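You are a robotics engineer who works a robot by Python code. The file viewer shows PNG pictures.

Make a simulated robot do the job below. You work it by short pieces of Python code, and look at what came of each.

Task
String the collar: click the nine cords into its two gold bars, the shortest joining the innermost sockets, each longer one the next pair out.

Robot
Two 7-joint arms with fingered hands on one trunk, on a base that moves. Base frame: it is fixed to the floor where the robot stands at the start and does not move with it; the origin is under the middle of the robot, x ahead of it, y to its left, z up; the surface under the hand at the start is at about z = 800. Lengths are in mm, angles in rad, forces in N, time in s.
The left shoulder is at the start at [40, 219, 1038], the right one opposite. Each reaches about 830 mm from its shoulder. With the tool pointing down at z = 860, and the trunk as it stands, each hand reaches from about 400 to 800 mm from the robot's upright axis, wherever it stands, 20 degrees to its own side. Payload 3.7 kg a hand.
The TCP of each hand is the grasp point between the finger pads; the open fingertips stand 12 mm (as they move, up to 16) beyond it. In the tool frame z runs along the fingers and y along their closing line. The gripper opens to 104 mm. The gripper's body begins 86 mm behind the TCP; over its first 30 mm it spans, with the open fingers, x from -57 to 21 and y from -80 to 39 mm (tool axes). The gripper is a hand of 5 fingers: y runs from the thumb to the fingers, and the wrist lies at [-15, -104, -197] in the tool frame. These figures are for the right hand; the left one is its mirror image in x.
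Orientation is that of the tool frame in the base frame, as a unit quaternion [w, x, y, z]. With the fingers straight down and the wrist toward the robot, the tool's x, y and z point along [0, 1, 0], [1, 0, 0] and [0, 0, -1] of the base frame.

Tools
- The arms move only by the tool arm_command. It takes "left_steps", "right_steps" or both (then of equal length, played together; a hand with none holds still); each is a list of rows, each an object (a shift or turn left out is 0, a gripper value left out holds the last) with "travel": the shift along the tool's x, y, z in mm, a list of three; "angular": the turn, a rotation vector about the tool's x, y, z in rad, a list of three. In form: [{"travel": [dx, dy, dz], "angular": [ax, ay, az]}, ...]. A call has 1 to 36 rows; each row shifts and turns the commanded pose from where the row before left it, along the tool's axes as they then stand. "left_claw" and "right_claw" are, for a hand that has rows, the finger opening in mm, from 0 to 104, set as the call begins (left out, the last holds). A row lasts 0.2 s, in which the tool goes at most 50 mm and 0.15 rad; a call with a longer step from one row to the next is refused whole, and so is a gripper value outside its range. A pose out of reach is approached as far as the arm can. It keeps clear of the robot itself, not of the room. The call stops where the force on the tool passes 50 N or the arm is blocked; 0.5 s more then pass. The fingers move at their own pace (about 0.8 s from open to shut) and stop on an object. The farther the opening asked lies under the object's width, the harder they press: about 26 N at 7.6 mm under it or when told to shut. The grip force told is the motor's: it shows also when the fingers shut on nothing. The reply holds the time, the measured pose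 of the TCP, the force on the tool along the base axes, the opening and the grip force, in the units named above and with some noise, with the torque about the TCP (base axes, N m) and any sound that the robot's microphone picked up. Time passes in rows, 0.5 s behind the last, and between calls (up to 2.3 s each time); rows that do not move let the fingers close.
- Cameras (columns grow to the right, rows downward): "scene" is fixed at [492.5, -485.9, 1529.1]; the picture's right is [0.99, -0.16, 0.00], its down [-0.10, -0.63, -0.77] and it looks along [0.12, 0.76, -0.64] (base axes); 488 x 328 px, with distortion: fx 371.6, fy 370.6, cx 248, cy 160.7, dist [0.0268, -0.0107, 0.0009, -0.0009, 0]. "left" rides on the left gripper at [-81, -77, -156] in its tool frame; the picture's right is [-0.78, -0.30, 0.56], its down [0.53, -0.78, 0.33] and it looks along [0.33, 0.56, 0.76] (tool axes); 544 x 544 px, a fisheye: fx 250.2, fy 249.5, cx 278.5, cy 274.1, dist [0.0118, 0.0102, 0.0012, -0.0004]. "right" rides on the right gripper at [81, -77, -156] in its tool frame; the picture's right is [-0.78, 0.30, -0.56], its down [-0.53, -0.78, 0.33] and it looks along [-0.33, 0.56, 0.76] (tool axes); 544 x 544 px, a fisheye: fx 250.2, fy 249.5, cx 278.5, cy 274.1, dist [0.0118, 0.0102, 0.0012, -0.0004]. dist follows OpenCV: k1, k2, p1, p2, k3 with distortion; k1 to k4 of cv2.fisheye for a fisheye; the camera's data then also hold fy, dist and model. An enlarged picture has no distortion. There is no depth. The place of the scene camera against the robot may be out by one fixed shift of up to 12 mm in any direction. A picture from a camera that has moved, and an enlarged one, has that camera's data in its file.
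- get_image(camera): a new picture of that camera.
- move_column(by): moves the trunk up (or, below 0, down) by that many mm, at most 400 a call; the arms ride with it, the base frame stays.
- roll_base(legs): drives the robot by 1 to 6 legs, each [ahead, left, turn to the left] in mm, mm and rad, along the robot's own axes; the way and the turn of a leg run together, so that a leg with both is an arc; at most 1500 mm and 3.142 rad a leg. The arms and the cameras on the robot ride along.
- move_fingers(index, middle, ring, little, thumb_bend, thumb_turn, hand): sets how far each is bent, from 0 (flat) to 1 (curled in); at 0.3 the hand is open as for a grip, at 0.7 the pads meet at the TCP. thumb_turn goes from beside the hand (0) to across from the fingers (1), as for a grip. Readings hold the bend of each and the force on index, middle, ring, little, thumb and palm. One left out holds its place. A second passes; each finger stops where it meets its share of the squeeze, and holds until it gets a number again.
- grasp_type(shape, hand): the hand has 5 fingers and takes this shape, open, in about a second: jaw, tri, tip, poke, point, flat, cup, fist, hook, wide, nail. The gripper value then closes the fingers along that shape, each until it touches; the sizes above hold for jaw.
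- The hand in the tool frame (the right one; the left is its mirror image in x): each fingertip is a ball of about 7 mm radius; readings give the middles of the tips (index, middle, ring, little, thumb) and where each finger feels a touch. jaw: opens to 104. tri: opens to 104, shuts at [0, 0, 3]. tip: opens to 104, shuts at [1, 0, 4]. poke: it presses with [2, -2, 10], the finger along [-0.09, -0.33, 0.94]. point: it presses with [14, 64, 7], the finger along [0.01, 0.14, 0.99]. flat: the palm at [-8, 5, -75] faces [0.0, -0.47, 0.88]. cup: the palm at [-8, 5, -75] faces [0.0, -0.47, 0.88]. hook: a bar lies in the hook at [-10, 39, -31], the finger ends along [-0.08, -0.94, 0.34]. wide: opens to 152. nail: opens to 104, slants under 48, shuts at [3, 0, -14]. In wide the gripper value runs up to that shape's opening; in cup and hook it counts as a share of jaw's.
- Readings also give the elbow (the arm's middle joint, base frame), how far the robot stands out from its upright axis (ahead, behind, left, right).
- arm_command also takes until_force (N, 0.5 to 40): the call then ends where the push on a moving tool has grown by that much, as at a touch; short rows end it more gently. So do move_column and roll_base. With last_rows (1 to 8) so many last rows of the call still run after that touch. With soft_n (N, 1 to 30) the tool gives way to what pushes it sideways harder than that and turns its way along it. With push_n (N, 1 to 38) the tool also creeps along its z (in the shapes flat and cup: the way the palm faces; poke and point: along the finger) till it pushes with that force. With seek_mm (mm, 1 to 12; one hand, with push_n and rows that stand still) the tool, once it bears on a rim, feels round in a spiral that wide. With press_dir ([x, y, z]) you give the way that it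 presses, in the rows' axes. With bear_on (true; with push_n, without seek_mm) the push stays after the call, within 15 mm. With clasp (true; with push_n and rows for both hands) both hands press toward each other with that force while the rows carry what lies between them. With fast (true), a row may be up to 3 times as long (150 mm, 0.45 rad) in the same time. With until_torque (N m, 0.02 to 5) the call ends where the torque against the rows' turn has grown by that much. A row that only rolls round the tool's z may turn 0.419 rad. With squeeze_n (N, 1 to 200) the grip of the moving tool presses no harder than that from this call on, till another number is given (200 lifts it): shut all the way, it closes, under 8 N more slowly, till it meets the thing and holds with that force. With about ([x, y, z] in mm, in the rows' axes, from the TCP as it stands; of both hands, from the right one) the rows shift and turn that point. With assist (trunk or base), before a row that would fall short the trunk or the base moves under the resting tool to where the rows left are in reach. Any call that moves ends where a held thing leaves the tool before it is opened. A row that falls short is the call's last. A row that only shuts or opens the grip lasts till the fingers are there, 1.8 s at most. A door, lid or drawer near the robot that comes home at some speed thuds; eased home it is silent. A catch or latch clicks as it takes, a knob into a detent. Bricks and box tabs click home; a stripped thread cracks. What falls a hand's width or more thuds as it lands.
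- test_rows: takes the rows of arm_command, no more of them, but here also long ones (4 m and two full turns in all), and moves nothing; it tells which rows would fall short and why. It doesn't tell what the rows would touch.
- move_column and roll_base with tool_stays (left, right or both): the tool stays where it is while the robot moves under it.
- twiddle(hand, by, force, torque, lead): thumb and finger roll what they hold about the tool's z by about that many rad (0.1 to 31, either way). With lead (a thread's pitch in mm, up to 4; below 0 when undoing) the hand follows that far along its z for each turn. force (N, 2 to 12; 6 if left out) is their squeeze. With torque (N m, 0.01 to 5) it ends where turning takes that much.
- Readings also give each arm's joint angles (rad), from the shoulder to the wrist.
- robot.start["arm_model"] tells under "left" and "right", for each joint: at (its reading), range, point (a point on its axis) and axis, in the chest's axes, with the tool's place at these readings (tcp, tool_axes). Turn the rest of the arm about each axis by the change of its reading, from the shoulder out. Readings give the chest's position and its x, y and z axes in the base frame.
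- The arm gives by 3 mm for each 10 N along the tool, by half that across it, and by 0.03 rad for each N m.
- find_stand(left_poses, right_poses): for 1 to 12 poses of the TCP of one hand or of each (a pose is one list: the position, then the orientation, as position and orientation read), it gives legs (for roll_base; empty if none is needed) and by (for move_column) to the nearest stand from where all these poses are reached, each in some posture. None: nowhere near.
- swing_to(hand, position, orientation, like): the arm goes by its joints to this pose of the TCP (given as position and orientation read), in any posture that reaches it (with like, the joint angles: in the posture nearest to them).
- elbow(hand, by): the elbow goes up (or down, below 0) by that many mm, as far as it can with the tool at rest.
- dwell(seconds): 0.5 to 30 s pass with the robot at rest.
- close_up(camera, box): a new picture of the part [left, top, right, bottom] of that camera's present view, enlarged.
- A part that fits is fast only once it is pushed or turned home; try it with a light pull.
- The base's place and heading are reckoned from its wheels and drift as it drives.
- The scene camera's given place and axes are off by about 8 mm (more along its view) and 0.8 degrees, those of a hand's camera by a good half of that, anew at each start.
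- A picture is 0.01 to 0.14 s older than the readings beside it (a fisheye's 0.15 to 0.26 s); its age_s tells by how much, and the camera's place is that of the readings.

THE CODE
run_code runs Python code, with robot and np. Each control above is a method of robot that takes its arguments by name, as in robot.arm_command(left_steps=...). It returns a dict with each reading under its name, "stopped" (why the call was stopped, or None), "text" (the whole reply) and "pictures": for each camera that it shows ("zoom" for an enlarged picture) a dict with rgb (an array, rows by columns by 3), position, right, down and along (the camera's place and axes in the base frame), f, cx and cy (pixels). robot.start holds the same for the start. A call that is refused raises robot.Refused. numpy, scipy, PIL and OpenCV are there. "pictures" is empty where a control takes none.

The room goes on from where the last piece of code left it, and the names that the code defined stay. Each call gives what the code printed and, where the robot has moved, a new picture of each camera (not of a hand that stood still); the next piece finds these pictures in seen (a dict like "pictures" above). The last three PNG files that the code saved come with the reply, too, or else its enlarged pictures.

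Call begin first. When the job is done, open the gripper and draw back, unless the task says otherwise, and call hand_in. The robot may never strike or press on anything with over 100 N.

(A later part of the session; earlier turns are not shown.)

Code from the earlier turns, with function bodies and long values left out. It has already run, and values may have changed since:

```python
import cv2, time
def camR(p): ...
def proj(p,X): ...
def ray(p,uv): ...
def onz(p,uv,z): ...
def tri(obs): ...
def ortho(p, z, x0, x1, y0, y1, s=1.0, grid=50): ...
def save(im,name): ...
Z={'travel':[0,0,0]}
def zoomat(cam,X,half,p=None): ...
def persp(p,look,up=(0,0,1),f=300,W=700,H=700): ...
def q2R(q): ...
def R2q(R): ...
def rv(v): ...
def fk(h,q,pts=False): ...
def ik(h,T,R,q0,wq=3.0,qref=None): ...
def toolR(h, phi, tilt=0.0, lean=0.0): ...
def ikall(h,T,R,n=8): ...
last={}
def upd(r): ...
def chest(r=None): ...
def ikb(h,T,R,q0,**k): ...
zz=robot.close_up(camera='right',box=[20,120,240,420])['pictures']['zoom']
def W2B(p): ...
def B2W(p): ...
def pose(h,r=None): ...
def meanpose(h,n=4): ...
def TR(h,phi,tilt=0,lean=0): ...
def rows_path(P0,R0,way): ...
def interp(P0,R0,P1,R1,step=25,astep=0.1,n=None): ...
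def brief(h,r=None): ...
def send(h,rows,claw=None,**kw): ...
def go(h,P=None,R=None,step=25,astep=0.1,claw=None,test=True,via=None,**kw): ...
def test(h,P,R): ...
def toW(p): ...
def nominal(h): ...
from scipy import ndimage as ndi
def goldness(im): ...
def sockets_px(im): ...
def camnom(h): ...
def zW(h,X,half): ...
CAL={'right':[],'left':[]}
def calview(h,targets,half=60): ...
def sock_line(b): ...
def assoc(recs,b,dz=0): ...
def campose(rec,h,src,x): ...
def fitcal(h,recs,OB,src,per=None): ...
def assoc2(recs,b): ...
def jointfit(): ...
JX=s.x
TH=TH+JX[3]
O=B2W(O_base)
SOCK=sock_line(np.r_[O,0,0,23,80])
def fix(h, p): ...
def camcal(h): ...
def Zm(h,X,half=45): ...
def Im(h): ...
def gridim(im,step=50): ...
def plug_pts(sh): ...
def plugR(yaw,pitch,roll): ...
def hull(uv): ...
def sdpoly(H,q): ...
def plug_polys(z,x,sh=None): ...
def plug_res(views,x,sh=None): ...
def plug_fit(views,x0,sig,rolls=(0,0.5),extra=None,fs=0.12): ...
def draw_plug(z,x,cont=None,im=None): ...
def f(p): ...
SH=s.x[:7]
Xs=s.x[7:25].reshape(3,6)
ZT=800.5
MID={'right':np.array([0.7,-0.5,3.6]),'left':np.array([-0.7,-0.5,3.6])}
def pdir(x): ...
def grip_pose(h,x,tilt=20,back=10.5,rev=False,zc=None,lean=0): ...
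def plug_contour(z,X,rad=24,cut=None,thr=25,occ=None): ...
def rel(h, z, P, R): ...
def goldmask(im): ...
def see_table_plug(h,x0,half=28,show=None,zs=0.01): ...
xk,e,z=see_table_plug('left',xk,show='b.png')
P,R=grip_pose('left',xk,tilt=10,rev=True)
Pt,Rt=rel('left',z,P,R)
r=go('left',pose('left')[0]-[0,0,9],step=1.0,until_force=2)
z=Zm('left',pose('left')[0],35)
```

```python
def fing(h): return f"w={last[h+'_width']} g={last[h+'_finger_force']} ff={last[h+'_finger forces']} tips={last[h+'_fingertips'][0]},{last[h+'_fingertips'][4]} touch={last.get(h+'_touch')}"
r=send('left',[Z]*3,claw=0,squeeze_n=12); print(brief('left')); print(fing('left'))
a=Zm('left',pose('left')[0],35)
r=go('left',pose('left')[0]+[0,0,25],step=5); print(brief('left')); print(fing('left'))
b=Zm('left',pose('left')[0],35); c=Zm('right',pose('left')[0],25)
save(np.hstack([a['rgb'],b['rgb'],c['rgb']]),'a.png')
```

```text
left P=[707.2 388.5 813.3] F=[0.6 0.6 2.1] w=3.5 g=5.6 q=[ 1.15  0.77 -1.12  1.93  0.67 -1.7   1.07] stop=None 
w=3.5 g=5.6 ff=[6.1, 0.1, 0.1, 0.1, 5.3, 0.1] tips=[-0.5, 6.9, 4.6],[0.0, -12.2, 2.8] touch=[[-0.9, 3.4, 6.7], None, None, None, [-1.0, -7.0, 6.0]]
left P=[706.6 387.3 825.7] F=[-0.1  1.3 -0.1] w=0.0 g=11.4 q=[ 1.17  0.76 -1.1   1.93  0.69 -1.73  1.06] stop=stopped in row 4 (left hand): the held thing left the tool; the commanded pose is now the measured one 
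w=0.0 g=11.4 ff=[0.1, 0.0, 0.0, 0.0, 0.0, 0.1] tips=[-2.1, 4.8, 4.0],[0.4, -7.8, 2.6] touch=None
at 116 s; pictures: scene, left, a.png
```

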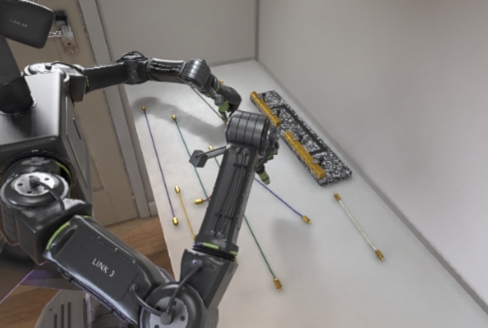

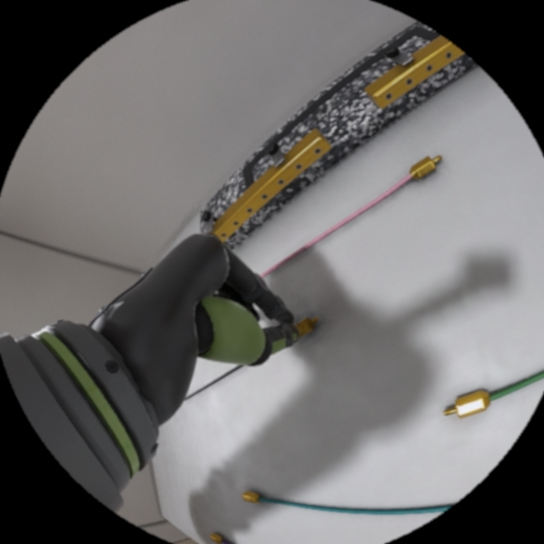

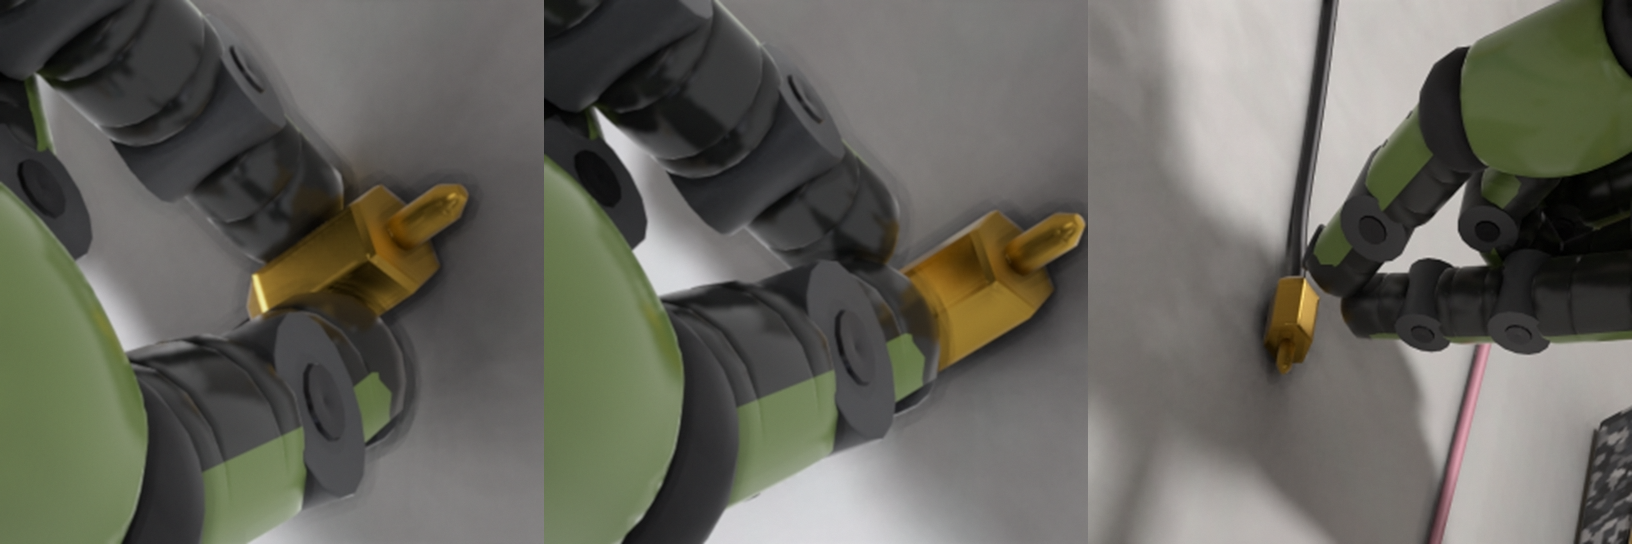

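```python
r=go('left',pose('left')[0]+[0,0,25],step=10,claw=28)
upd(robot.grasp_type(shape='nail',hand='left')); send('left',[Z]*3,claw=24); print(fing('left'))
MIDN={'right':np.array([2.6,-0.6,-14.5]),'left':np.array([-2.6,-0.6,-14.5])}
def grip_pose(h,x,tilt=0,back=10.5,rev=False,zc=None,lean=0,mid=None):
    phi=np.degrees(x[3])+(180 if rev else 0); R=TR(h,phi,tilt,lean)
    G=x[:3]-back*pdir(x); G[2]=ZT+8 if zc is None else zc
    return G-R@(MIDN[h] if mid is None else mid),R
P,R=grip_pose('left',xk,rev=True,back=9)
print(test('left',P+[0,0,20],R))
go('left',P+[0,0,20],R,step=12); print(brief('left'))
xk,e,z=see_table_plug('left',xk,show='b.png'); print(xk,e)
P,R=grip_pose('left',xk,rev=True,back=9); Pt,Rt=rel('left',z,P,R); print(Pt)
r=go('left',Pt+[0,0,6],Rt,step=5); print(brief('left'))
r=go('left',pose('left')[0]-[0,0,10],step=1.0,until_force=2); print(brief('left')); print(fing('left'))
a=Zm('left',pose('left')[0]+[0,0,14],40); c=Zm('right',pose('left')[0]+[0,0,20],25)
save(np.hstack([a['rgb'],c['rgb']]),'a.png')
```

```text
w=24.3 g=0.1 ff=[0.1, 0.0, 0.1, 0.0, 0.0, 0.1] tips=[-1.8, 19.3, -14.7],[-2.0, -20.5, -15.1] touch=None
every row is in reach
left fingertips at the last pose, as now bent (base frame): [[607.0, 554.0, 830.0], [581.0, 555.0, 864.0], [572.0, 569.0, 871.0], [567.0, 579.0, 878.0], [570.0, 539.0, 831.0]]
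left P=[704.7 387.8 816. ] F=[-0.1  0.2 -0.1] w=25.0 g=0.0 q=[ 1.07  0.85 -1.01  1.97  0.74 -1.56  1.09] stop=None 
[702.85 374.48 806.    -1.46   0.    -0.05] 0.07790180392703033
[703.62 385.72 794.6 ]
left P=[703.7 387.2 799. ] F=[-0.7  0.2 -0.1] w=25.0 g=0.1 q=[ 1.03  0.86 -1.02  1.97  0.72 -1.52  1.08] stop=None 
left P=[703.4 386.8 793.9] F=[ 0.2 -0.1  0.9] w=24.4 g=0.0 q=[ 1.02  0.86 -1.02  1.97  0.7  -1.5   1.09] stop=stopped in row 10 (left hand): the force on the tool changed by as much as was asked; the commanded pose now lies on the row's line, as far along as the tool got 
w=24.4 g=0.0 ff=[1.6, 0.0, 0.0, 0.1, 0.0, 0.0] tips=[-1.8, 19.3, -14.7],[-2.0, -20.5, -15.1] touch=[[-5.4, 14.6, -6.8], None, None, None, None]
at 125 s; pictures: scene, left, b.png, a.png
```

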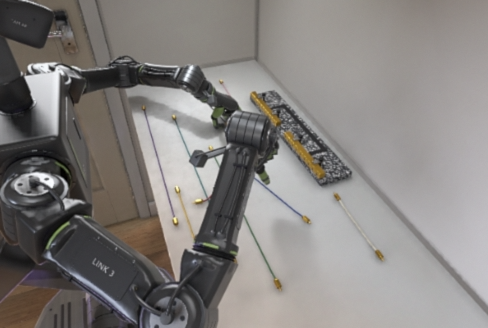

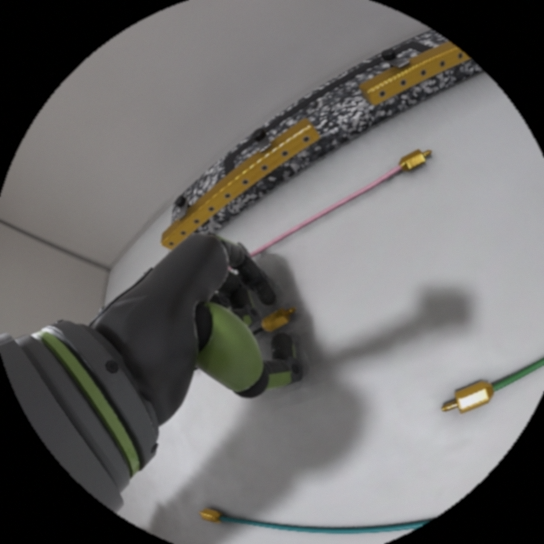

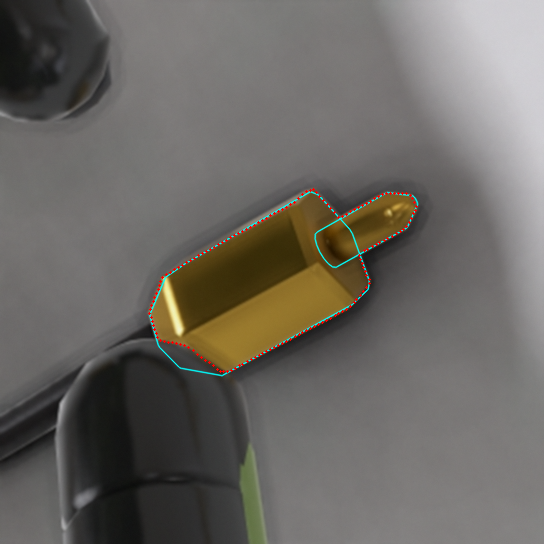

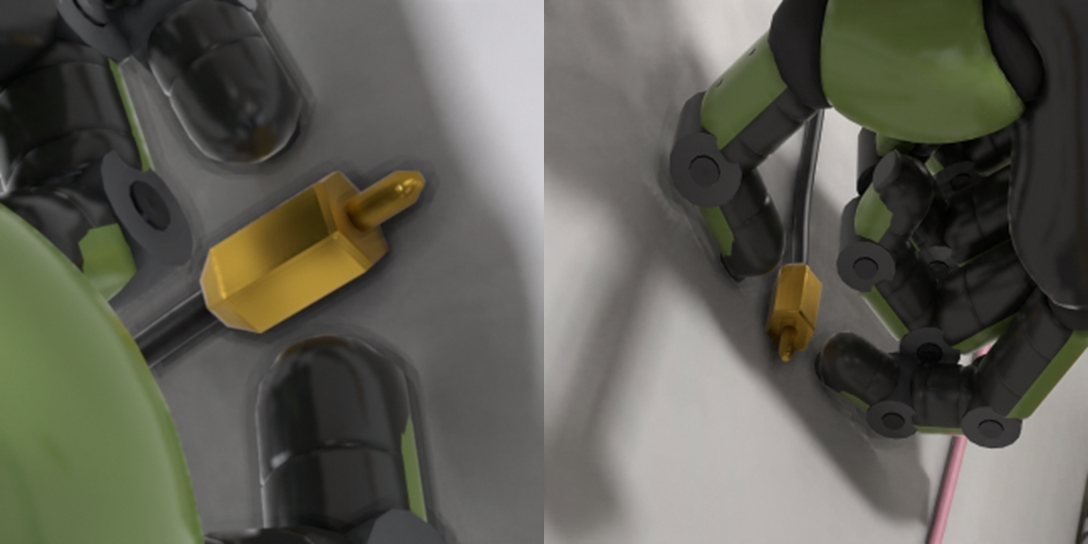

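```python
r=send('left',[Z]*2,push_n=3); print(brief('left')); print(fing('left'))
r=send('left',[Z]*6,claw=0,squeeze_n=5,push_n=3); print(brief('left')); print(fing('left'))
a=Zm('left',pose('left')[0]+[0,0,14],35)
r=go('left',pose('left')[0]+[0,0,32],step=8); print(brief('left')); print(fing('left'))
b=Zm('left',pose('left')[0]+[0,0,14],35); c=Zm('right',pose('left')[0]+[0,0,14],20)
save(np.hstack([a['rgb'],b['rgb'],c['rgb']]),'a.png')
```

```text
left P=[703.1 386.4 794. ] F=[0.5 1.1 2.7] w=24.6 g=0.1 q=[ 1.02  0.86 -1.02  1.97  0.7  -1.5   1.09] stop=None 
w=24.6 g=0.1 ff=[2.7, 0.0, 0.1, 0.0, 0.0, 0.1] tips=[-1.8, 19.3, -14.7],[-2.0, -20.5, -15.1] touch=[[-5.9, 15.0, -6.6], None, None, None, None]
left P=[703.3 387.  791.6] F=[-0.9 -0.8  2.2] w=9.0 g=4.9 q=[ 1.02  0.86 -1.03  1.97  0.7  -1.5   1.09] stop=None 
w=9.0 g=4.9 ff=[5.3, 0.1, 0.0, 0.1, 4.3, 0.0] tips=[-3.7, 10.2, -14.9],[-1.4, -13.2, -15.4] touch=[[-4.2, 6.9, -12.6], None, None, None, [-3.2, -8.1, -13.4]]
left P=[702.9 385.1 824.1] F=[-0.6 -0.4 -0.6] w=5.8 g=4.8 q=[ 1.08  0.85 -0.99  1.98  0.76 -1.57  1.07] stop=None 
w=5.8 g=4.8 ff=[4.3, 0.1, 0.0, 0.1, 4.0, 0.1] tips=[-3.6, 9.0, -13.0],[-1.7, -11.9, -15.5] touch=[[-1.8, 4.5, -8.8], None, None, None, [-0.3, -7.4, -11.0]]
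at 129 s; pictures: scene, left, a.png
```

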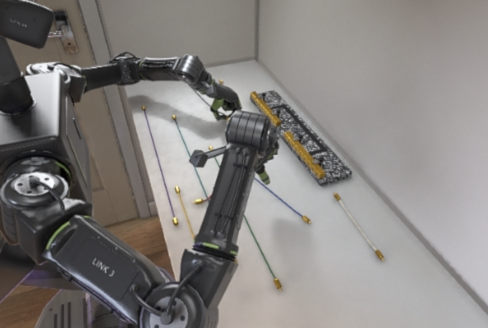

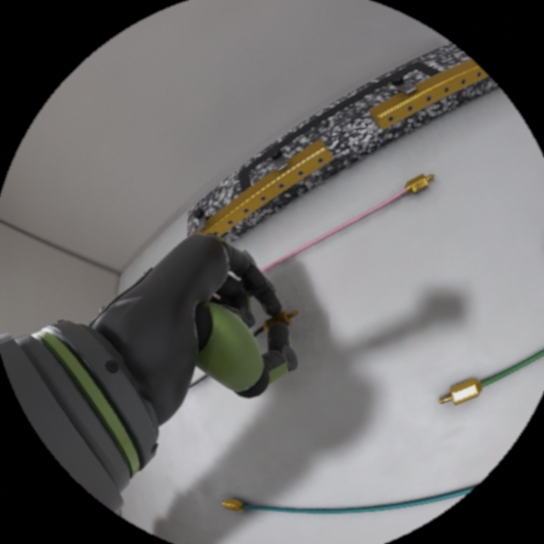

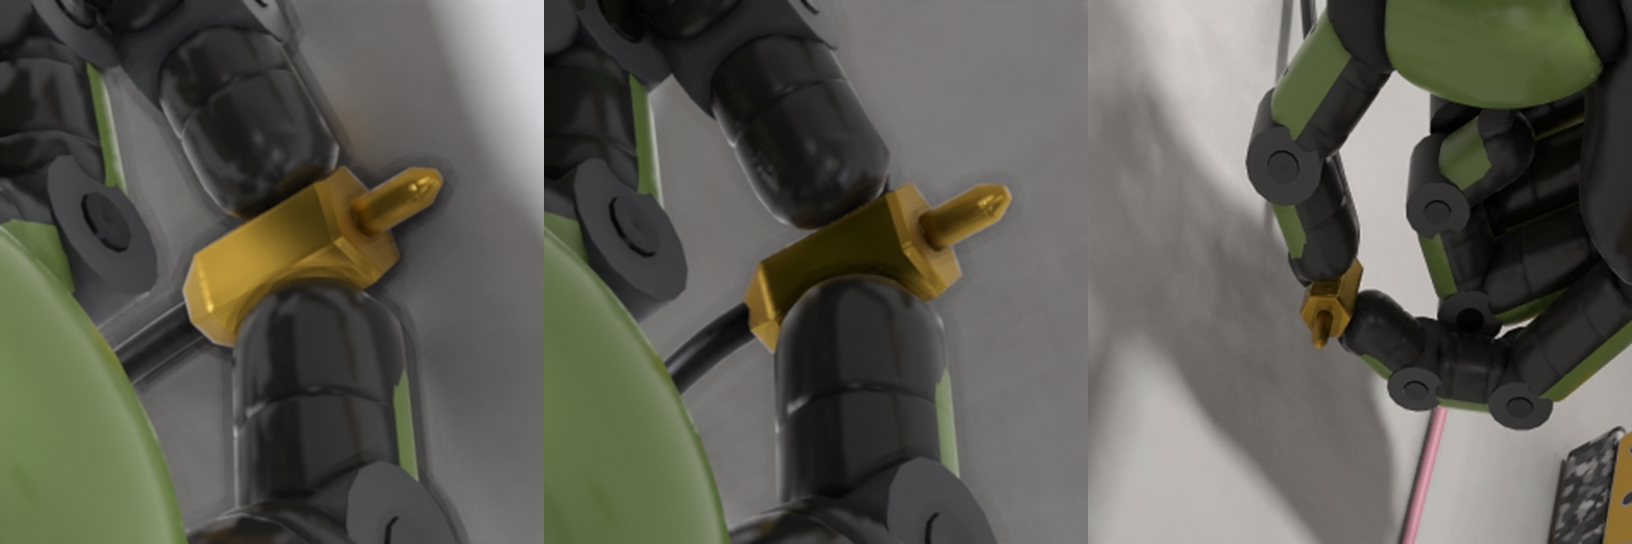

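```python
ims=[]
for sq in [8,12,18]:
    r=send('left',[Z]*6,claw=0,squeeze_n=sq); print(sq,r['stopped'],fing('left'))
    b=Zm('left',pose('left')[0]+[0,0,12],30); ims.append(b['rgb'])
    if r['stopped']: break
r=upd(robot.dwell(seconds=5)); print(fing('left'))
c=Zm('right',pose('left')[0]+[0,0,14],14)
save(np.hstack(ims),'a.png'); save(c['rgb'],'b.png')
```

```text
8 None w=5.9 g=8.5 ff=[6.8, 0.1, 0.0, 0.0, 7.0, 0.1] tips=[-3.3, 8.5, -14.5],[-1.7, -11.9, -15.5] touch=[[0.9, 3.1, -8.6], None, None, None, [-1.2, -7.1, -9.7]]
12 None w=4.9 g=12.1 ff=[10.4, 0.0, 0.0, 0.0, 10.3, 0.1] tips=[-4.0, 8.3, -13.7],[-2.9, -12.0, -14.9] touch=[[0.4, 3.4, -8.8], None, None, None, [-0.8, -5.8, -10.0]]
18 None w=3.8 g=18.4 ff=[15.4, 0.0, 0.0, 0.1, 16.0, 0.0] tips=[-3.4, 7.5, -12.6],[-2.9, -12.0, -14.9] touch=[[-0.6, 2.6, -9.3], None, None, None, [-1.5, -6.8, -9.2]]
w=3.8 g=18.1 ff=[15.3, 0.1, 0.0, 0.0, 16.0, 0.1] tips=[-3.4, 7.5, -12.6],[-2.9, -12.0, -14.9] touch=[[-1.1, 2.9, -8.7], None, None, None, [-2.2, -7.1, -9.0]]
at 138 s; pictures: scene, a.png, b.png
```

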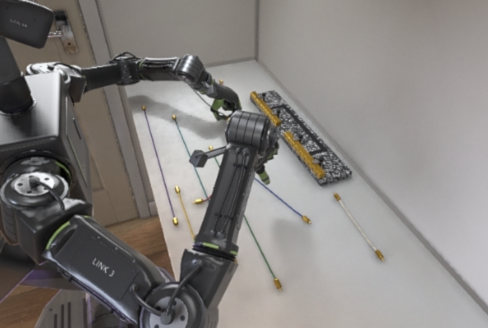

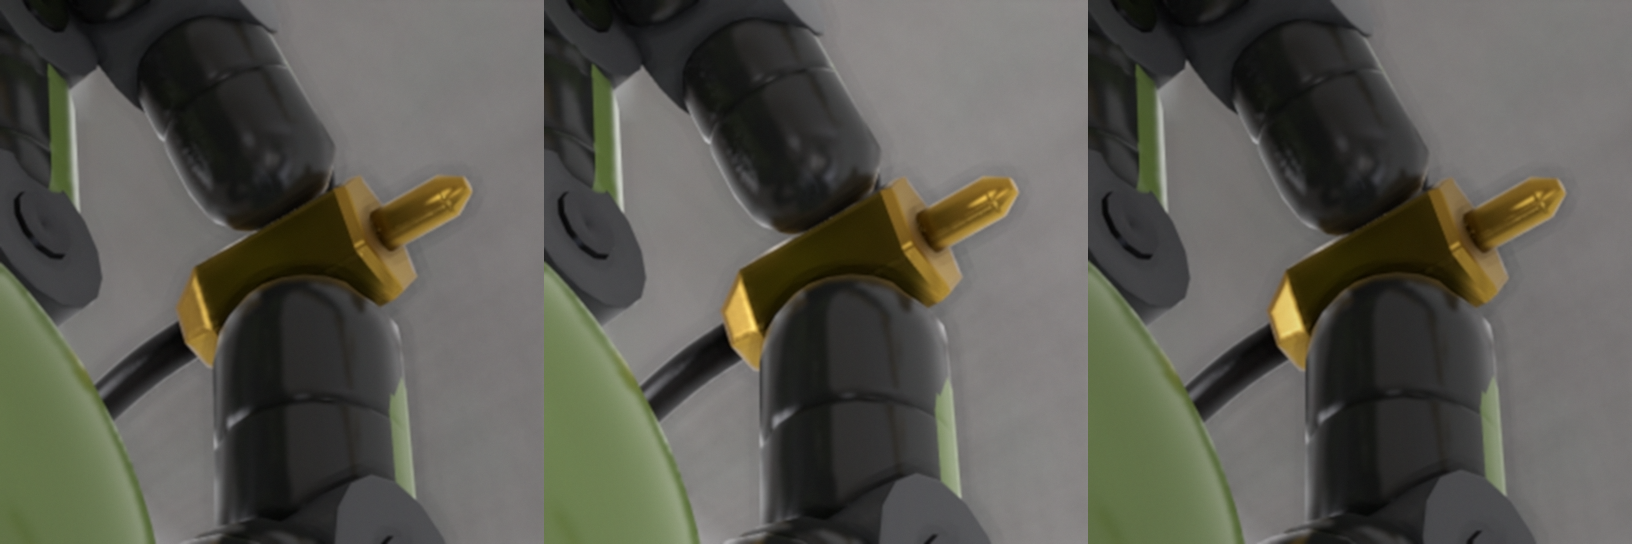

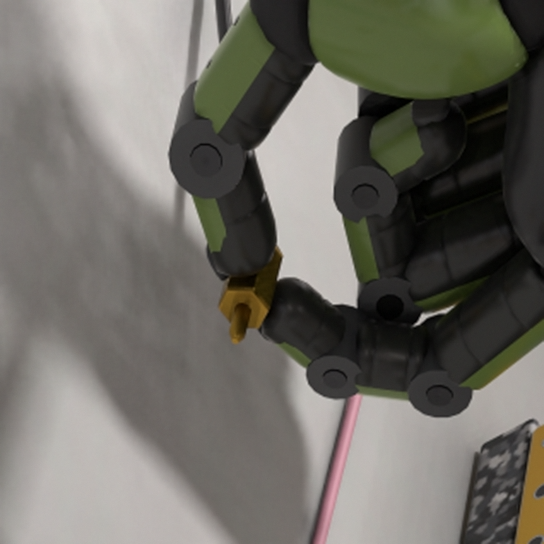

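```python
P,R=pose('left')
a=Zm('left',P+R@[10,5,-25],50); c=Zm('right',P+R@[10,0,-28],14)
b=Zm('right',[850,130,845],16) 
save(np.hstack([gridim(a['rgb']),gridim(c['rgb'])]),'a.png')
def inhand(h,x,z):
    Rp=plugR(*x[3:6]); return z['R'].T@(x[:3]-z['P']),z['R'].T@Rp[:,0]
G=P+R@[-3,-2,-9]
zl=Zm('left',G,26); zr=Zm('right',G,8)
x0=np.r_[G+9*pdir(xk),xk[3],0,0]
v=[(zl,plug_contour(zl,G,thr=75)),(zr,plug_contour(zr,G,thr=75))]
x,e=plug_fit(v,x0,[3,3,3,.3,.3,1],rolls=(0,0.35,0.7)); print(x,e,inhand('left',x,zl))
save(np.hstack([draw_plug(z_,x,c_) for z_,c_ in v]),'b.png')
```

```text
[700.11 373.35 834.55  -1.42  -0.16  -0.04] 0.06525345364279894 (array([-11.74,  -2.95, -11.14]), array([-0.99,  0.03,  0.16]))
at 138 s; pictures: a.png, b.png
```

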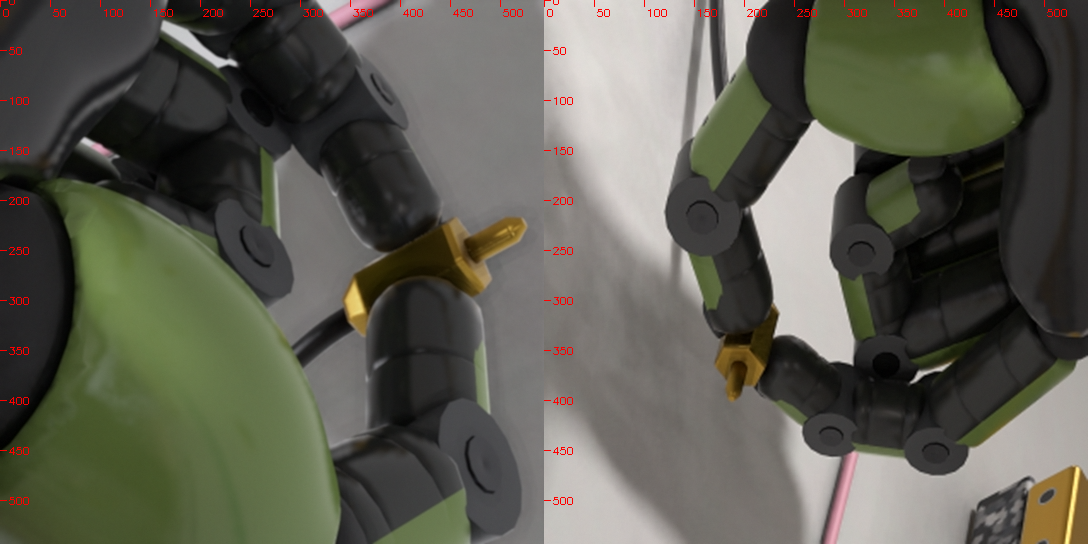

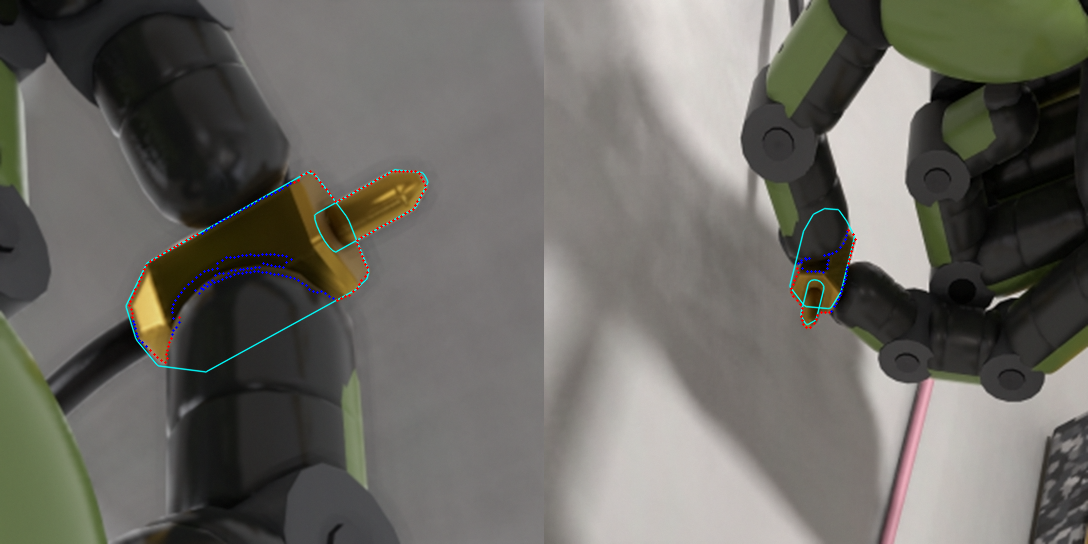

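```python
for nm,u,w in [('thumbIP',(486,466),(158,216)),('midDIP',(257,248),(318,250)),('midPIP',(254,105),(341,365)),('idxDIP',(382,90),(286,436)),('pin',(523,220),(188,399))]:
    X,e=tri([(a,u),(c,w)]); print(nm,a['R'].T@(X-a['P']),e)
x1,e=plug_fit(v[:1],x,[3,3,3,.3,.3,1],rolls=(0,0.35,0.7)); print(x1,e,inhand('left',x1,zl))
# old calibration views of the clamps, in the new frame
def oldview(h,k,j):
    rec=CAL[h][k]; z=dict(rec['z'][j]); b=4+(0 if h=='right' else 12); idx=28+6*(k+(0 if h=='right' else len(CAL['right'])))
    c1,M1=campose(rec,h,'cam',JX[b:b+6]); e=JX[idx:idx+6]; D=rv([0,0,-JX[3]])
    z['position']=D@(c1+e[:3]); z['right'],z['down'],z['along']=(D@rv(e[3:])@M1).T; return z
o1=oldview('left',11,0); o2=oldview('left',8,0); o3=oldview('right',10,2)
save(np.hstack([gridim(o['rgb']) for o in(o1,o2,o3)]),'a.png')
```

```text
thumbIP [-10.3  -34.71 -24.53] [0.23 0.23]
midDIP [ -0.29  -3.6  -44.65] [0.29 0.29]
midPIP [  2.78  24.99 -32.19] [0.12 0.12]
idxDIP [-10.23  25.05 -17.27] [0.36 0.36]
pin [-20.34  -1.79  -9.11] [0.28 0.28]
[701.09 374.53 832.35  -1.43  -0.16  -0.03] 0.034670372883692666 (array([-10.68,  -1.84,  -8.94]), array([-0.99,  0.03,  0.16]))
at 138 s; pictures: a.png
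```

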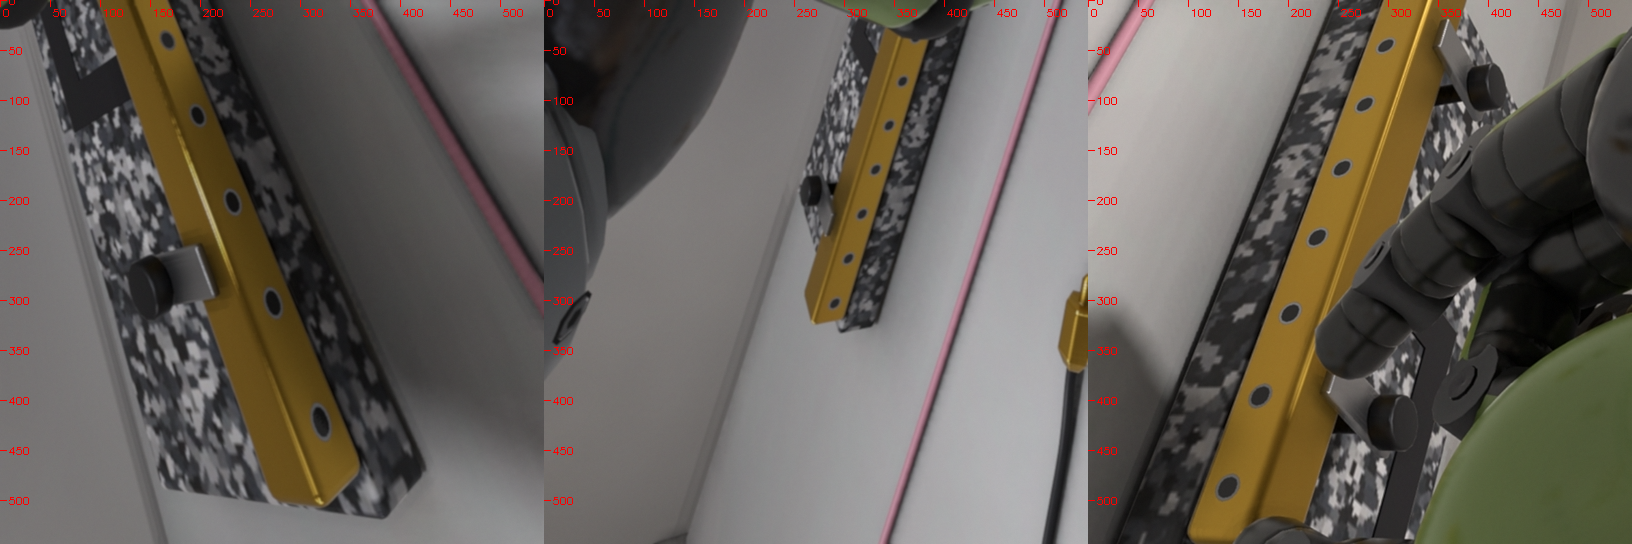

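```python
print('knob outer',tri([(o1,(143,287)),(o3,(407,87)),(o2,(265,190))]))
print('plate corner',tri([(o1,(197,246)),(o3,(351,47))]))
def onn(p,uv,n):
    d=ray(p,uv); return p['position']+d*(n-p['position'][0])/d[0]
print('bar top edge',onn(o1,(319,500),O[0]+0.7),'bar bottom',onn(o1,(359,466),O[0]), 'back',onz(o1,(275,502),841))
print('board bottom corner',onz(o1,(426,467),ZT),'top corner',onz(o1,(387,517),823),onz(o1,(387,517),820))
print('inner knob',onz(o3,(310,425),855),onz(o3,(310,425),850))
print(SOCK[:,1])
```

```text
knob outer (array([861.49, 450.78, 849.88]), array([0.25, 0.85, 1.04]))
plate corner (array([838.36, 445.85, 843.53]), array([0.25, 0.25]))
bar top edge [829.94 495.5  841.15] bar bottom [829.24 495.93 826.22] back [846.88 496.9  841.  ]
board bottom corner [833.98 506.49 800.5 ] top corner [830.61 505.7  823.  ] [833.98 507.18 820.  ]
inner knob [853.31 330.99 855.  ] [860.98 335.25 850.  ]
[ 37.83  60.83  83.83 106.83 129.83 152.83 175.83 198.83 221.83 301.83 324.83 347.83 370.83 393.83 416.83 439.83 462.83 485.83]
at 138 s; pictures: none, as the robot has not moved
```

```python
print(last['left_bend'])
r=go('left',[640,385,806],TR('left',90,0),step=15,via=[([640,385,822],TR('left',90,0))]); print(brief('left')); print(fing('left'))
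r=go('left',pose('left')[0]-[0,0,14],step=1.5,until_force=1.5); print(brief('left'))
r=send('left',[Z]*3,claw=24); print(fing('left'))
r=go('left',pose('left')[0]+[0,0,60],step=15)
r=go('left',[660,470,930],TR('left',45,10)); print(brief('left'),r['stands out'])
xp=np.array([765,230,806,-np.pi/2,0,0])
upd(robot.grasp_type(shape='nail',hand='right')); send('right',[Z]*3,claw=24)
P,R=grip_pose('right',xp,back=10.5); print(test('right',P+[0,0,30],R))
```

```text
[0.75, 1.0, 1.0, 1.0, 0.5, 1.0]
left P=[640.1 386.6 807. ] F=[ 0.7 -0.1 -0.3] w=3.8 g=18.0 q=[ 0.96  0.99 -0.97  2.22  0.77 -1.52  1.08] stop=None 
w=3.8 g=18.0 ff=[15.6, 0.0, 0.0, 0.1, 16.2, 0.0] tips=[-3.4, 7.5, -12.6],[-2.9, -12.0, -14.9] touch=[[-1.0, 3.5, -8.7], None, None, None, [-2.5, -7.4, -10.1]]
left P=[640.1 385.4 797.2] F=[0.  0.  0.6] w=4.1 g=18.0 q=[ 0.94  0.99 -0.98  2.21  0.75 -1.5   1.09] stop=stopped in row 8 (left hand): the force on the tool changed by as much as was asked; the commanded pose now lies on the row's line, as far along as the tool got 
w=24.8 g=0.1 ff=[0.1, 0.0, 0.1, 0.0, 0.1, 0.0] tips=[-1.7, 19.5, -14.0],[-1.4, -19.5, -14.7] touch=None
left P=[662.3 471.2 931.1] F=[-0.2 -0.3  0.3] w=24.8 g=0.0 q=[ 1.15  1.19 -0.73  1.93  1.48 -1.38 -0.15] stop=None  [520.0, 410.0, 584.0, 552.0]
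every row is in reach
right fingertips at the last pose, as now bent (base frame): [[701.0, 424.0, 837.0], [682.0, 408.0, 870.0], [683.0, 392.0, 878.0], [685.0, 380.0, 885.0], [665.0, 415.0, 838.0]]
at 150 s; pictures: scene, right, left
```

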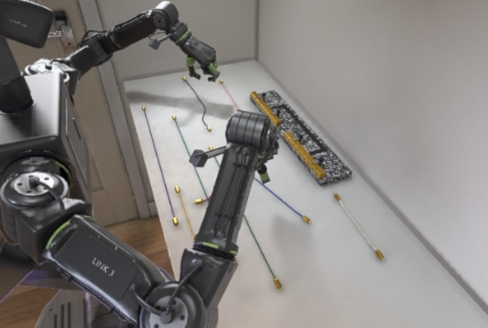

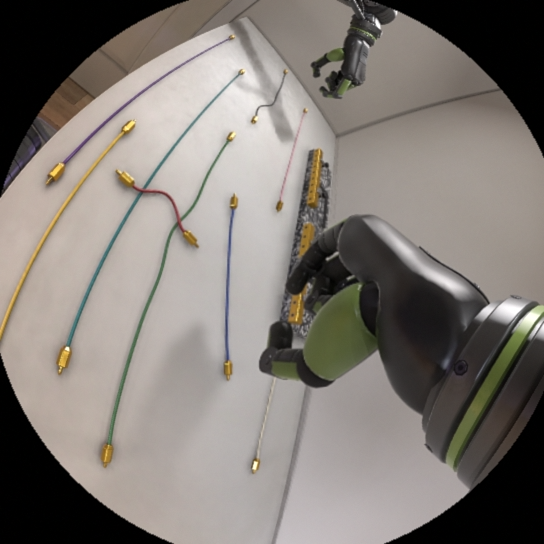

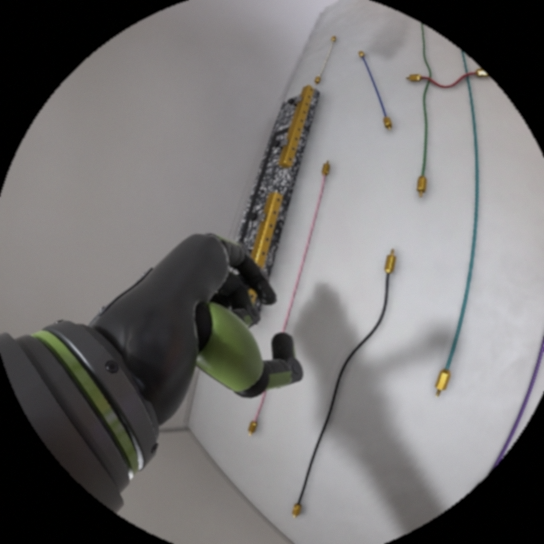

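```python
def hover(h,x,rev=False,tilt=0,back=10.5,via=None,up=28,claw=24,dphi=0):
    P,R=grip_pose(h,x,tilt,back,rev)
    P0,R0=pose(h); zsafe=max(P[2]+up+25,min(P0[2],870))
    v=via if via is not None else ([([P0[0],P0[1],zsafe],R0)] if P0[2]<zsafe-3 else [])+[([P[0],P[1],zsafe],R)]
    r=go(h,P+[0,0,up],R,via=v,claw=claw,step=22)
    if r['stopped']: print('hover stop',r['stopped'])
    x,e,z=see_table_plug(h,x); return x,e,z
def descend(h,x,z,rev=False,tilt=0,back=10.5):
    P,R=grip_pose(h,x,tilt,back,rev); Pt,Rt=rel(h,z,P,R)
    go(h,Pt+[0,0,6],Rt,step=8)
    x,e,z=see_table_plug(h,x); P,R=grip_pose(h,x,tilt,back,rev); Pt,Rt=rel(h,z,P,R)
    d=Pt-pose(h)[0]; print('  lateral corr',d[:2].round(1),'fit',round(e,3),'yaw',round(np.degrees(x[3]),1))
    P0,R0=pose(h); way=[(np.r_[Pt[:2],P0[2]-1],Rt)]+[(np.r_[Pt[:2],P0[2]-k],Rt) for k in range(2,13)]
    r=send(h,rows_path(P0,R0,way),until_force=2); print('  touch z',pose(h)[0][2].round(1),bool(r['stopped']),last[h+'_finger forces'])
    return x,z
def pinch(h,sq=18,lift=32):
    send(h,[Z]*2,push_n=3); send(h,[Z]*6,claw=0,squeeze_n=5,push_n=3); print('  shut',fing(h))
    r=go(h,pose(h)[0]+[0,0,lift],step=8)
    if r['stopped']: print('  LIFT',r['stopped'])
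    for s_ in (10,sq): r=send(h,[Z]*4,claw=0,squeeze_n=s_)
    print('  held',r['stopped'],fing(h))
def see_held(h,show='a.png',other=False,rev=False,half=26,x0=None):
    P,R=pose(h); sg=(-1 if h=='right' else 1); G=P+R@[-2.5*sg,-2,-10.5]; d=R@[sg*(-1 if rev else 1),0,0]
    z=Zm(h,G+3*d,half); v=[(z,plug_contour(z,G,thr=70))]
    x0=np.r_[G+10*d,np.arctan2(d[1],d[0]),np.arcsin(d[2]),0]
    def extra(x):
        a=z['R'].T@(x[:3]-z['P']); b=z['R'].T@pdir(x); g=a+b*(-2.5*sg-a[0])/b[0]
        return np.array([(g[1]+2)/0.7,(g[2]+10.5)/1.5])*0.6
    x,e=plug_fit(v,x0,[9,9,9,1,1,9],rolls=(0,0.35,0.7),extra=extra)
    a,b=inhand(h,x,z); print('  in hand',a,b.round(3),'roll',round(np.degrees(x[5])%60),'fit',round(e,3),v[0][1][1].sum())
    if show: save(draw_plug(z,x,v[0][1]),show)
    return x,z,a,b
x,e,z=hover('right',xp); print(x,e)
x,z=descend('right',x,z); save(draw_plug(z,x),'b.png')
pinch('right')
x,z,a,b=see_held('right')
P,R=pose('right'); c=Zm('left',P+[0,0,20],14); save(draw_plug(c,x),'c.png')
```

```text
[767.68 230.59 806.    -1.6    0.     0.01] 0.028475740808663736
  lateral corr [-0.3 -2.1] fit 0.048 yaw -91.9
  touch z 792.6 True [1.8, 0.0, 0.0, 0.1, 0.0, 0.1]
  shut w=8.1 g=4.9 ff=[5.5, 0.0, 0.0, 0.0, 3.8, 0.0] tips=[4.2, 10.2, -14.1],[1.7, -13.1, -14.3] touch=[[3.5, 7.2, -10.6], None, None, None, [3.8, -8.6, -12.0]]
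  held None w=2.9 g=18.3 ff=[16.5, 0.0, 0.0, 0.0, 17.3, 0.0] tips=[4.3, 7.7, -14.3],[2.4, -12.5, -14.6] touch=[[1.8, 3.1, -8.1], None, None, None, [1.6, -6.5, -8.8]]
  in hand [ -6.58  -2.09 -11.38] [-0.99 -0.01 -0.15] roll 0 fit 0.049 231
at 164 s; pictures: scene, right, b.png, a.png, c.png
```

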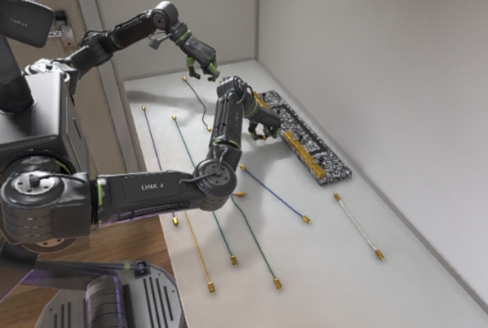

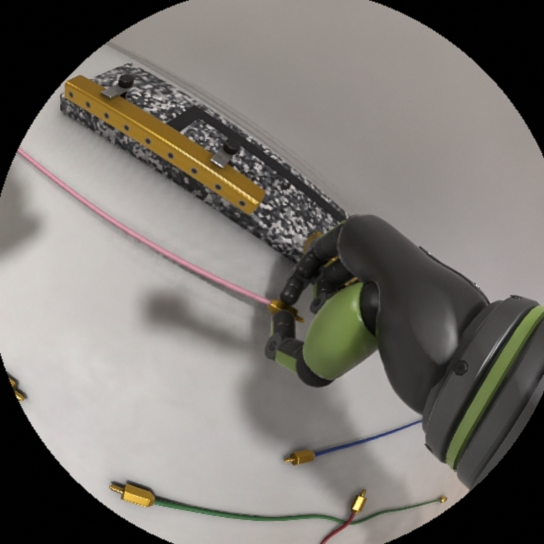

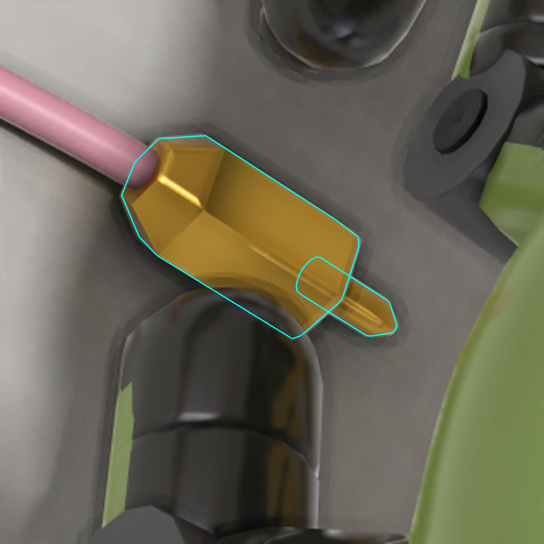

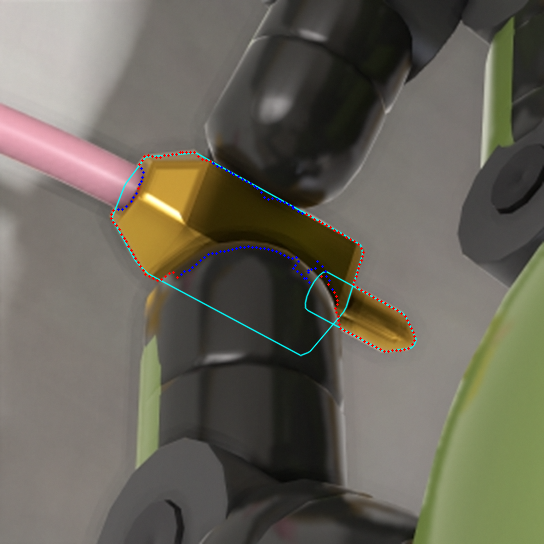

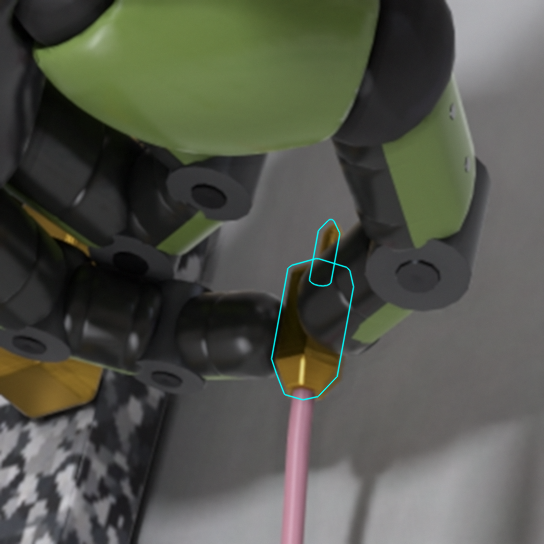

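```python
def putdown(h,P,R,claw=24,via=None):
    go(h,[P[0],P[1],806],R,step=15,via=(via or [])+[([P[0],P[1],820],R)])
    r=go(h,pose(h)[0]-[0,0,16],step=1.5,until_force=1.5); print('  down',pose(h)[0].round(1),bool(r['stopped']))
    send(h,[Z]*3,claw=claw); go(h,pose(h)[0]+[0,0,50],step=12)
putdown('right',[692,252],TR('right',-95,0))
xr=Xs[2].copy()
x,e,z=hover('right',xr,back=11.5); print(x,e,brief('right')); save(draw_plug(z,x),'a.png')
```

```text
down [691.1 251.6 797.2] True
[629.29  65.94 806.    -0.29   0.    -0.01] 0.07227019007592828 right P=[620.3  70.3 821.4] F=[-0.1 -0.7 -0.2] w=24.1 g=0.1 q=[ 1.12  0.75 -1.03  1.86  1.53 -1.26 -0.36] stop=None
at 175 s; pictures: scene, right, a.png
```

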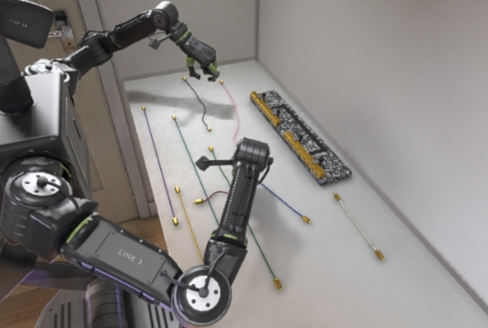

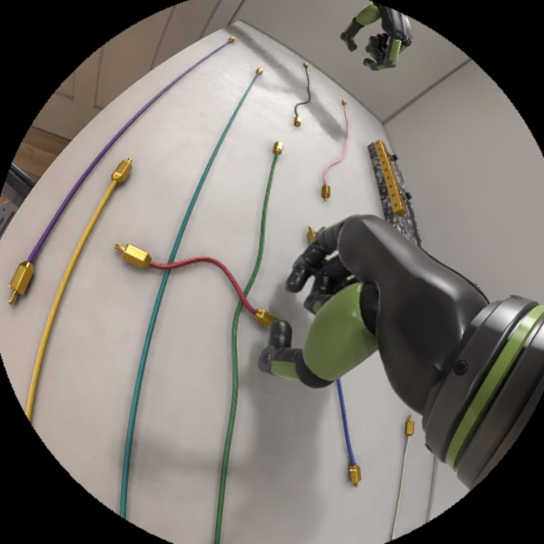

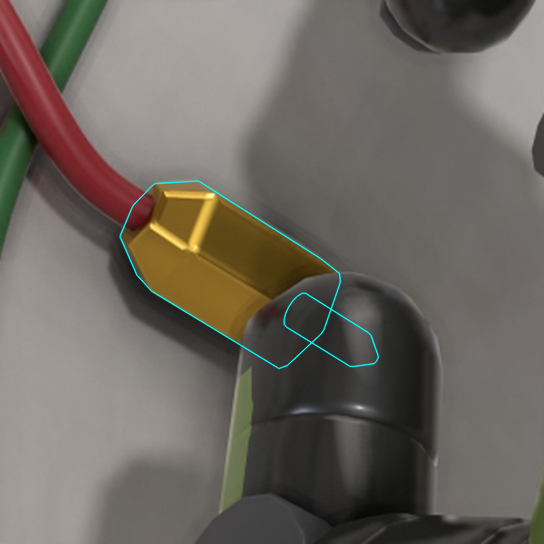

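```python
x,z=descend('right',x,z,back=11.5)
pinch('right')
x,z,a,b=see_held('right')
def align_R(h,b,lean=20,phi=0):
    R=TR(h,phi,0,0); d=np.array([np.cos(np.radians(phi)),np.sin(np.radians(phi)),0]); v=R@b
    ax=np.cross(v,d); R=rv(ax/max(np.linalg.norm(ax),1e-9)*np.arccos(np.clip(v@d,-1,1)))@R
    return rv(d*np.radians(lean if h=='right' else -lean))@R
def pre_pose(h,k,a,b,gap,lean=20):
    R=align_R(h,b,lean); tip=a+b*SH[6]
    return SOCK[k]-[gap,0,0]-R@tip,R
P,R=pre_pose('right',8,a,b,25); print(P,R@[0,0,-1], R@[0,1,0])
print(test('right',P,R)); print(test('right',P+[35,0,0],R)); print(test('right',[760,330,930],TR('right',-30,0)))
```

```text
lateral corr [-0.2  0.4] fit 0.043 yaw -15.8
  touch z 793.7 True [0.2, 0.1, 0.0, 0.1, 0.1, 0.0]
  shut w=7.5 g=4.4 ff=[6.9, 0.0, 0.0, 0.0, 6.6, 0.0] tips=[4.1, 7.4, -13.4],[3.4, -15.4, -15.7] touch=[[4.0, 4.8, -11.5], None, None, None, [3.3, -10.4, -11.9]]
  held None w=2.2 g=18.0 ff=[18.2, 0.0, 0.0, 0.0, 18.7, 0.0] tips=[4.0, 5.5, -13.2],[2.8, -14.0, -14.2] touch=[[0.5, 1.2, -8.8], None, None, None, [1.7, -8.0, -9.0]]
  in hand [ -8.95  -4.12 -12.36] [-0.98 -0.06 -0.17] roll 2 fit 0.025 204
[783.95 228.83 823.58] [ 0.17 -0.33  0.93] [-0.05  0.94  0.35]
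right hand would fall short: row 11, 12 (row 11: the arm is stretched; short by 5.0 mm and 0.017 rad; no clear posture reaches the last pose from here; it does with the base 100.0 mm ahead and 0.0 to the left; it does with the tool turned by [0.157, -0.471, -0.175] rad about the base axes; with assist the robot looks for a place from which the rows are in reach)
right fingertips at the last pose, as now bent (base frame): [[702.0, 413.0, 838.0], [726.0, 398.0, 875.0], [744.0, 400.0, 879.0], [757.0, 402.0, 881.0], [708.0, 395.0, 832.0]]
right hand would fall short: row 10, 11, 12 (row 10: the arm is stretched; short by 11.0 mm and 0.017 rad; no clear posture reaches the last pose from here; it does with the base 200.0 mm ahead and 0.0 to the left; with assist the robot looks for a place from which the rows are in reach)
right fingertips at the last pose, as now bent (base frame): [[736.0, 422.0, 838.0], [760.0, 406.0, 875.0], [778.0, 408.0, 879.0], [791.0, 410.0, 881.0], [742.0, 404.0, 832.0]]
every row is in reach
right fingertips at the last pose, as now bent (base frame): [[653.0, 512.0, 942.0], [662.0, 501.0, 987.0], [678.0, 494.0, 994.0], [689.0, 490.0, 999.0], [649.0, 492.0, 943.0]]
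at 184 s; pictures: scene, right, a.png
```

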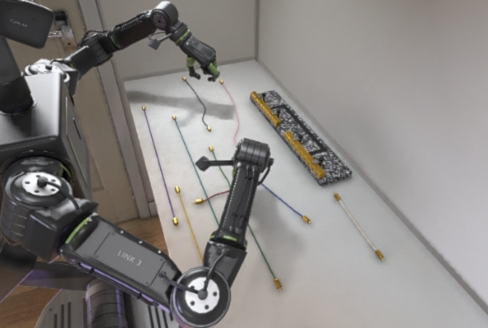

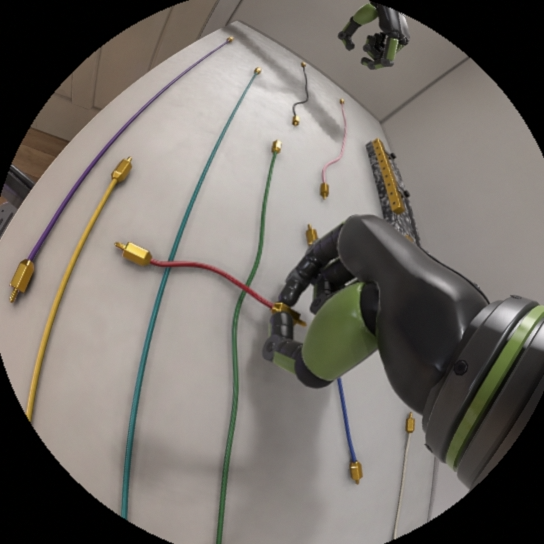

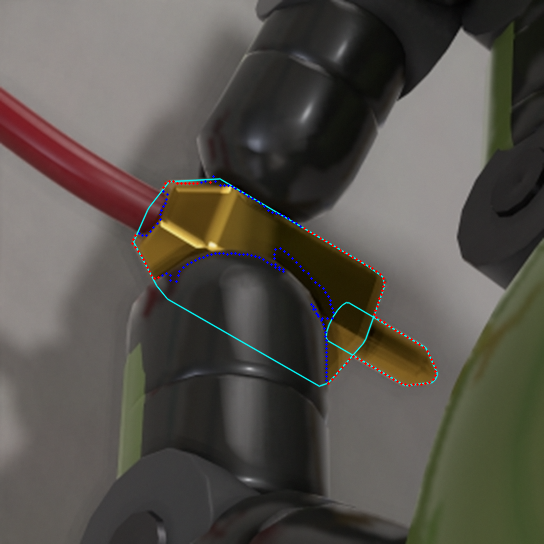

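```python
zq=toW(zz)
foot=onz(zq,(184,347),0); print('foot',foot)
im=zz['rgb'].copy(); s_=6; crop=cv2.resize(im[300:400,160:260],None,fx=s_,fy=s_,interpolation=cv2.INTER_CUBIC)
for hgt in range(0,800,100):
    u=(proj(zq,foot+[0,0,hgt])-[160,300])*s_+s_/2; cv2.circle(crop,(int(u[0]),int(u[1])),3,(255,0,0),-1); cv2.putText(crop,str(hgt),(int(u[0])-30,int(u[1])+15),0,0.45,(255,0,0),1)
save(crop,'a.png')
for hgt in (100,150,200,250,300): print(hgt,onz(zq,(202,343),hgt),onz(zq,(203,260),hgt),'base front',onz(zq,(157,262),hgt))
print('table edge',onz(zq,(221,280),ZT),onz(zq,(221,200),ZT))
b_=np.array(last['robot x, y, heading'][:2]+[0]); print(B2W(b_),last['robot x, y, heading'][2]-TH)
```

```text
foot [ 433.21 -555.79    0.  ]
100 [ 523.37 -543.45  100.  ] [539.1   83.04 100.  ] base front [258.99  34.56 100.  ]
150 [ 509.76 -532.31  150.  ] [524.77  65.4  150.  ] base front [257.52  19.14 150.  ]
200 [ 496.15 -521.18  200.  ] [510.43  47.75 200.  ] base front [256.06   3.72 200.  ]
250 [ 482.53 -510.05  250.  ] [496.1  30.1 250. ] base front [254.59 -11.69 250.  ]
300 [ 468.92 -498.92  300.  ] [481.76  12.46 300.  ] base front [253.12 -27.11 300.  ]
table edge [ 388.73 -223.69  800.5 ] [402.42  76.46 800.5 ]
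[180.37 182.99   0.  ] -0.039912279800499384
at 184 s; pictures: a.png
```

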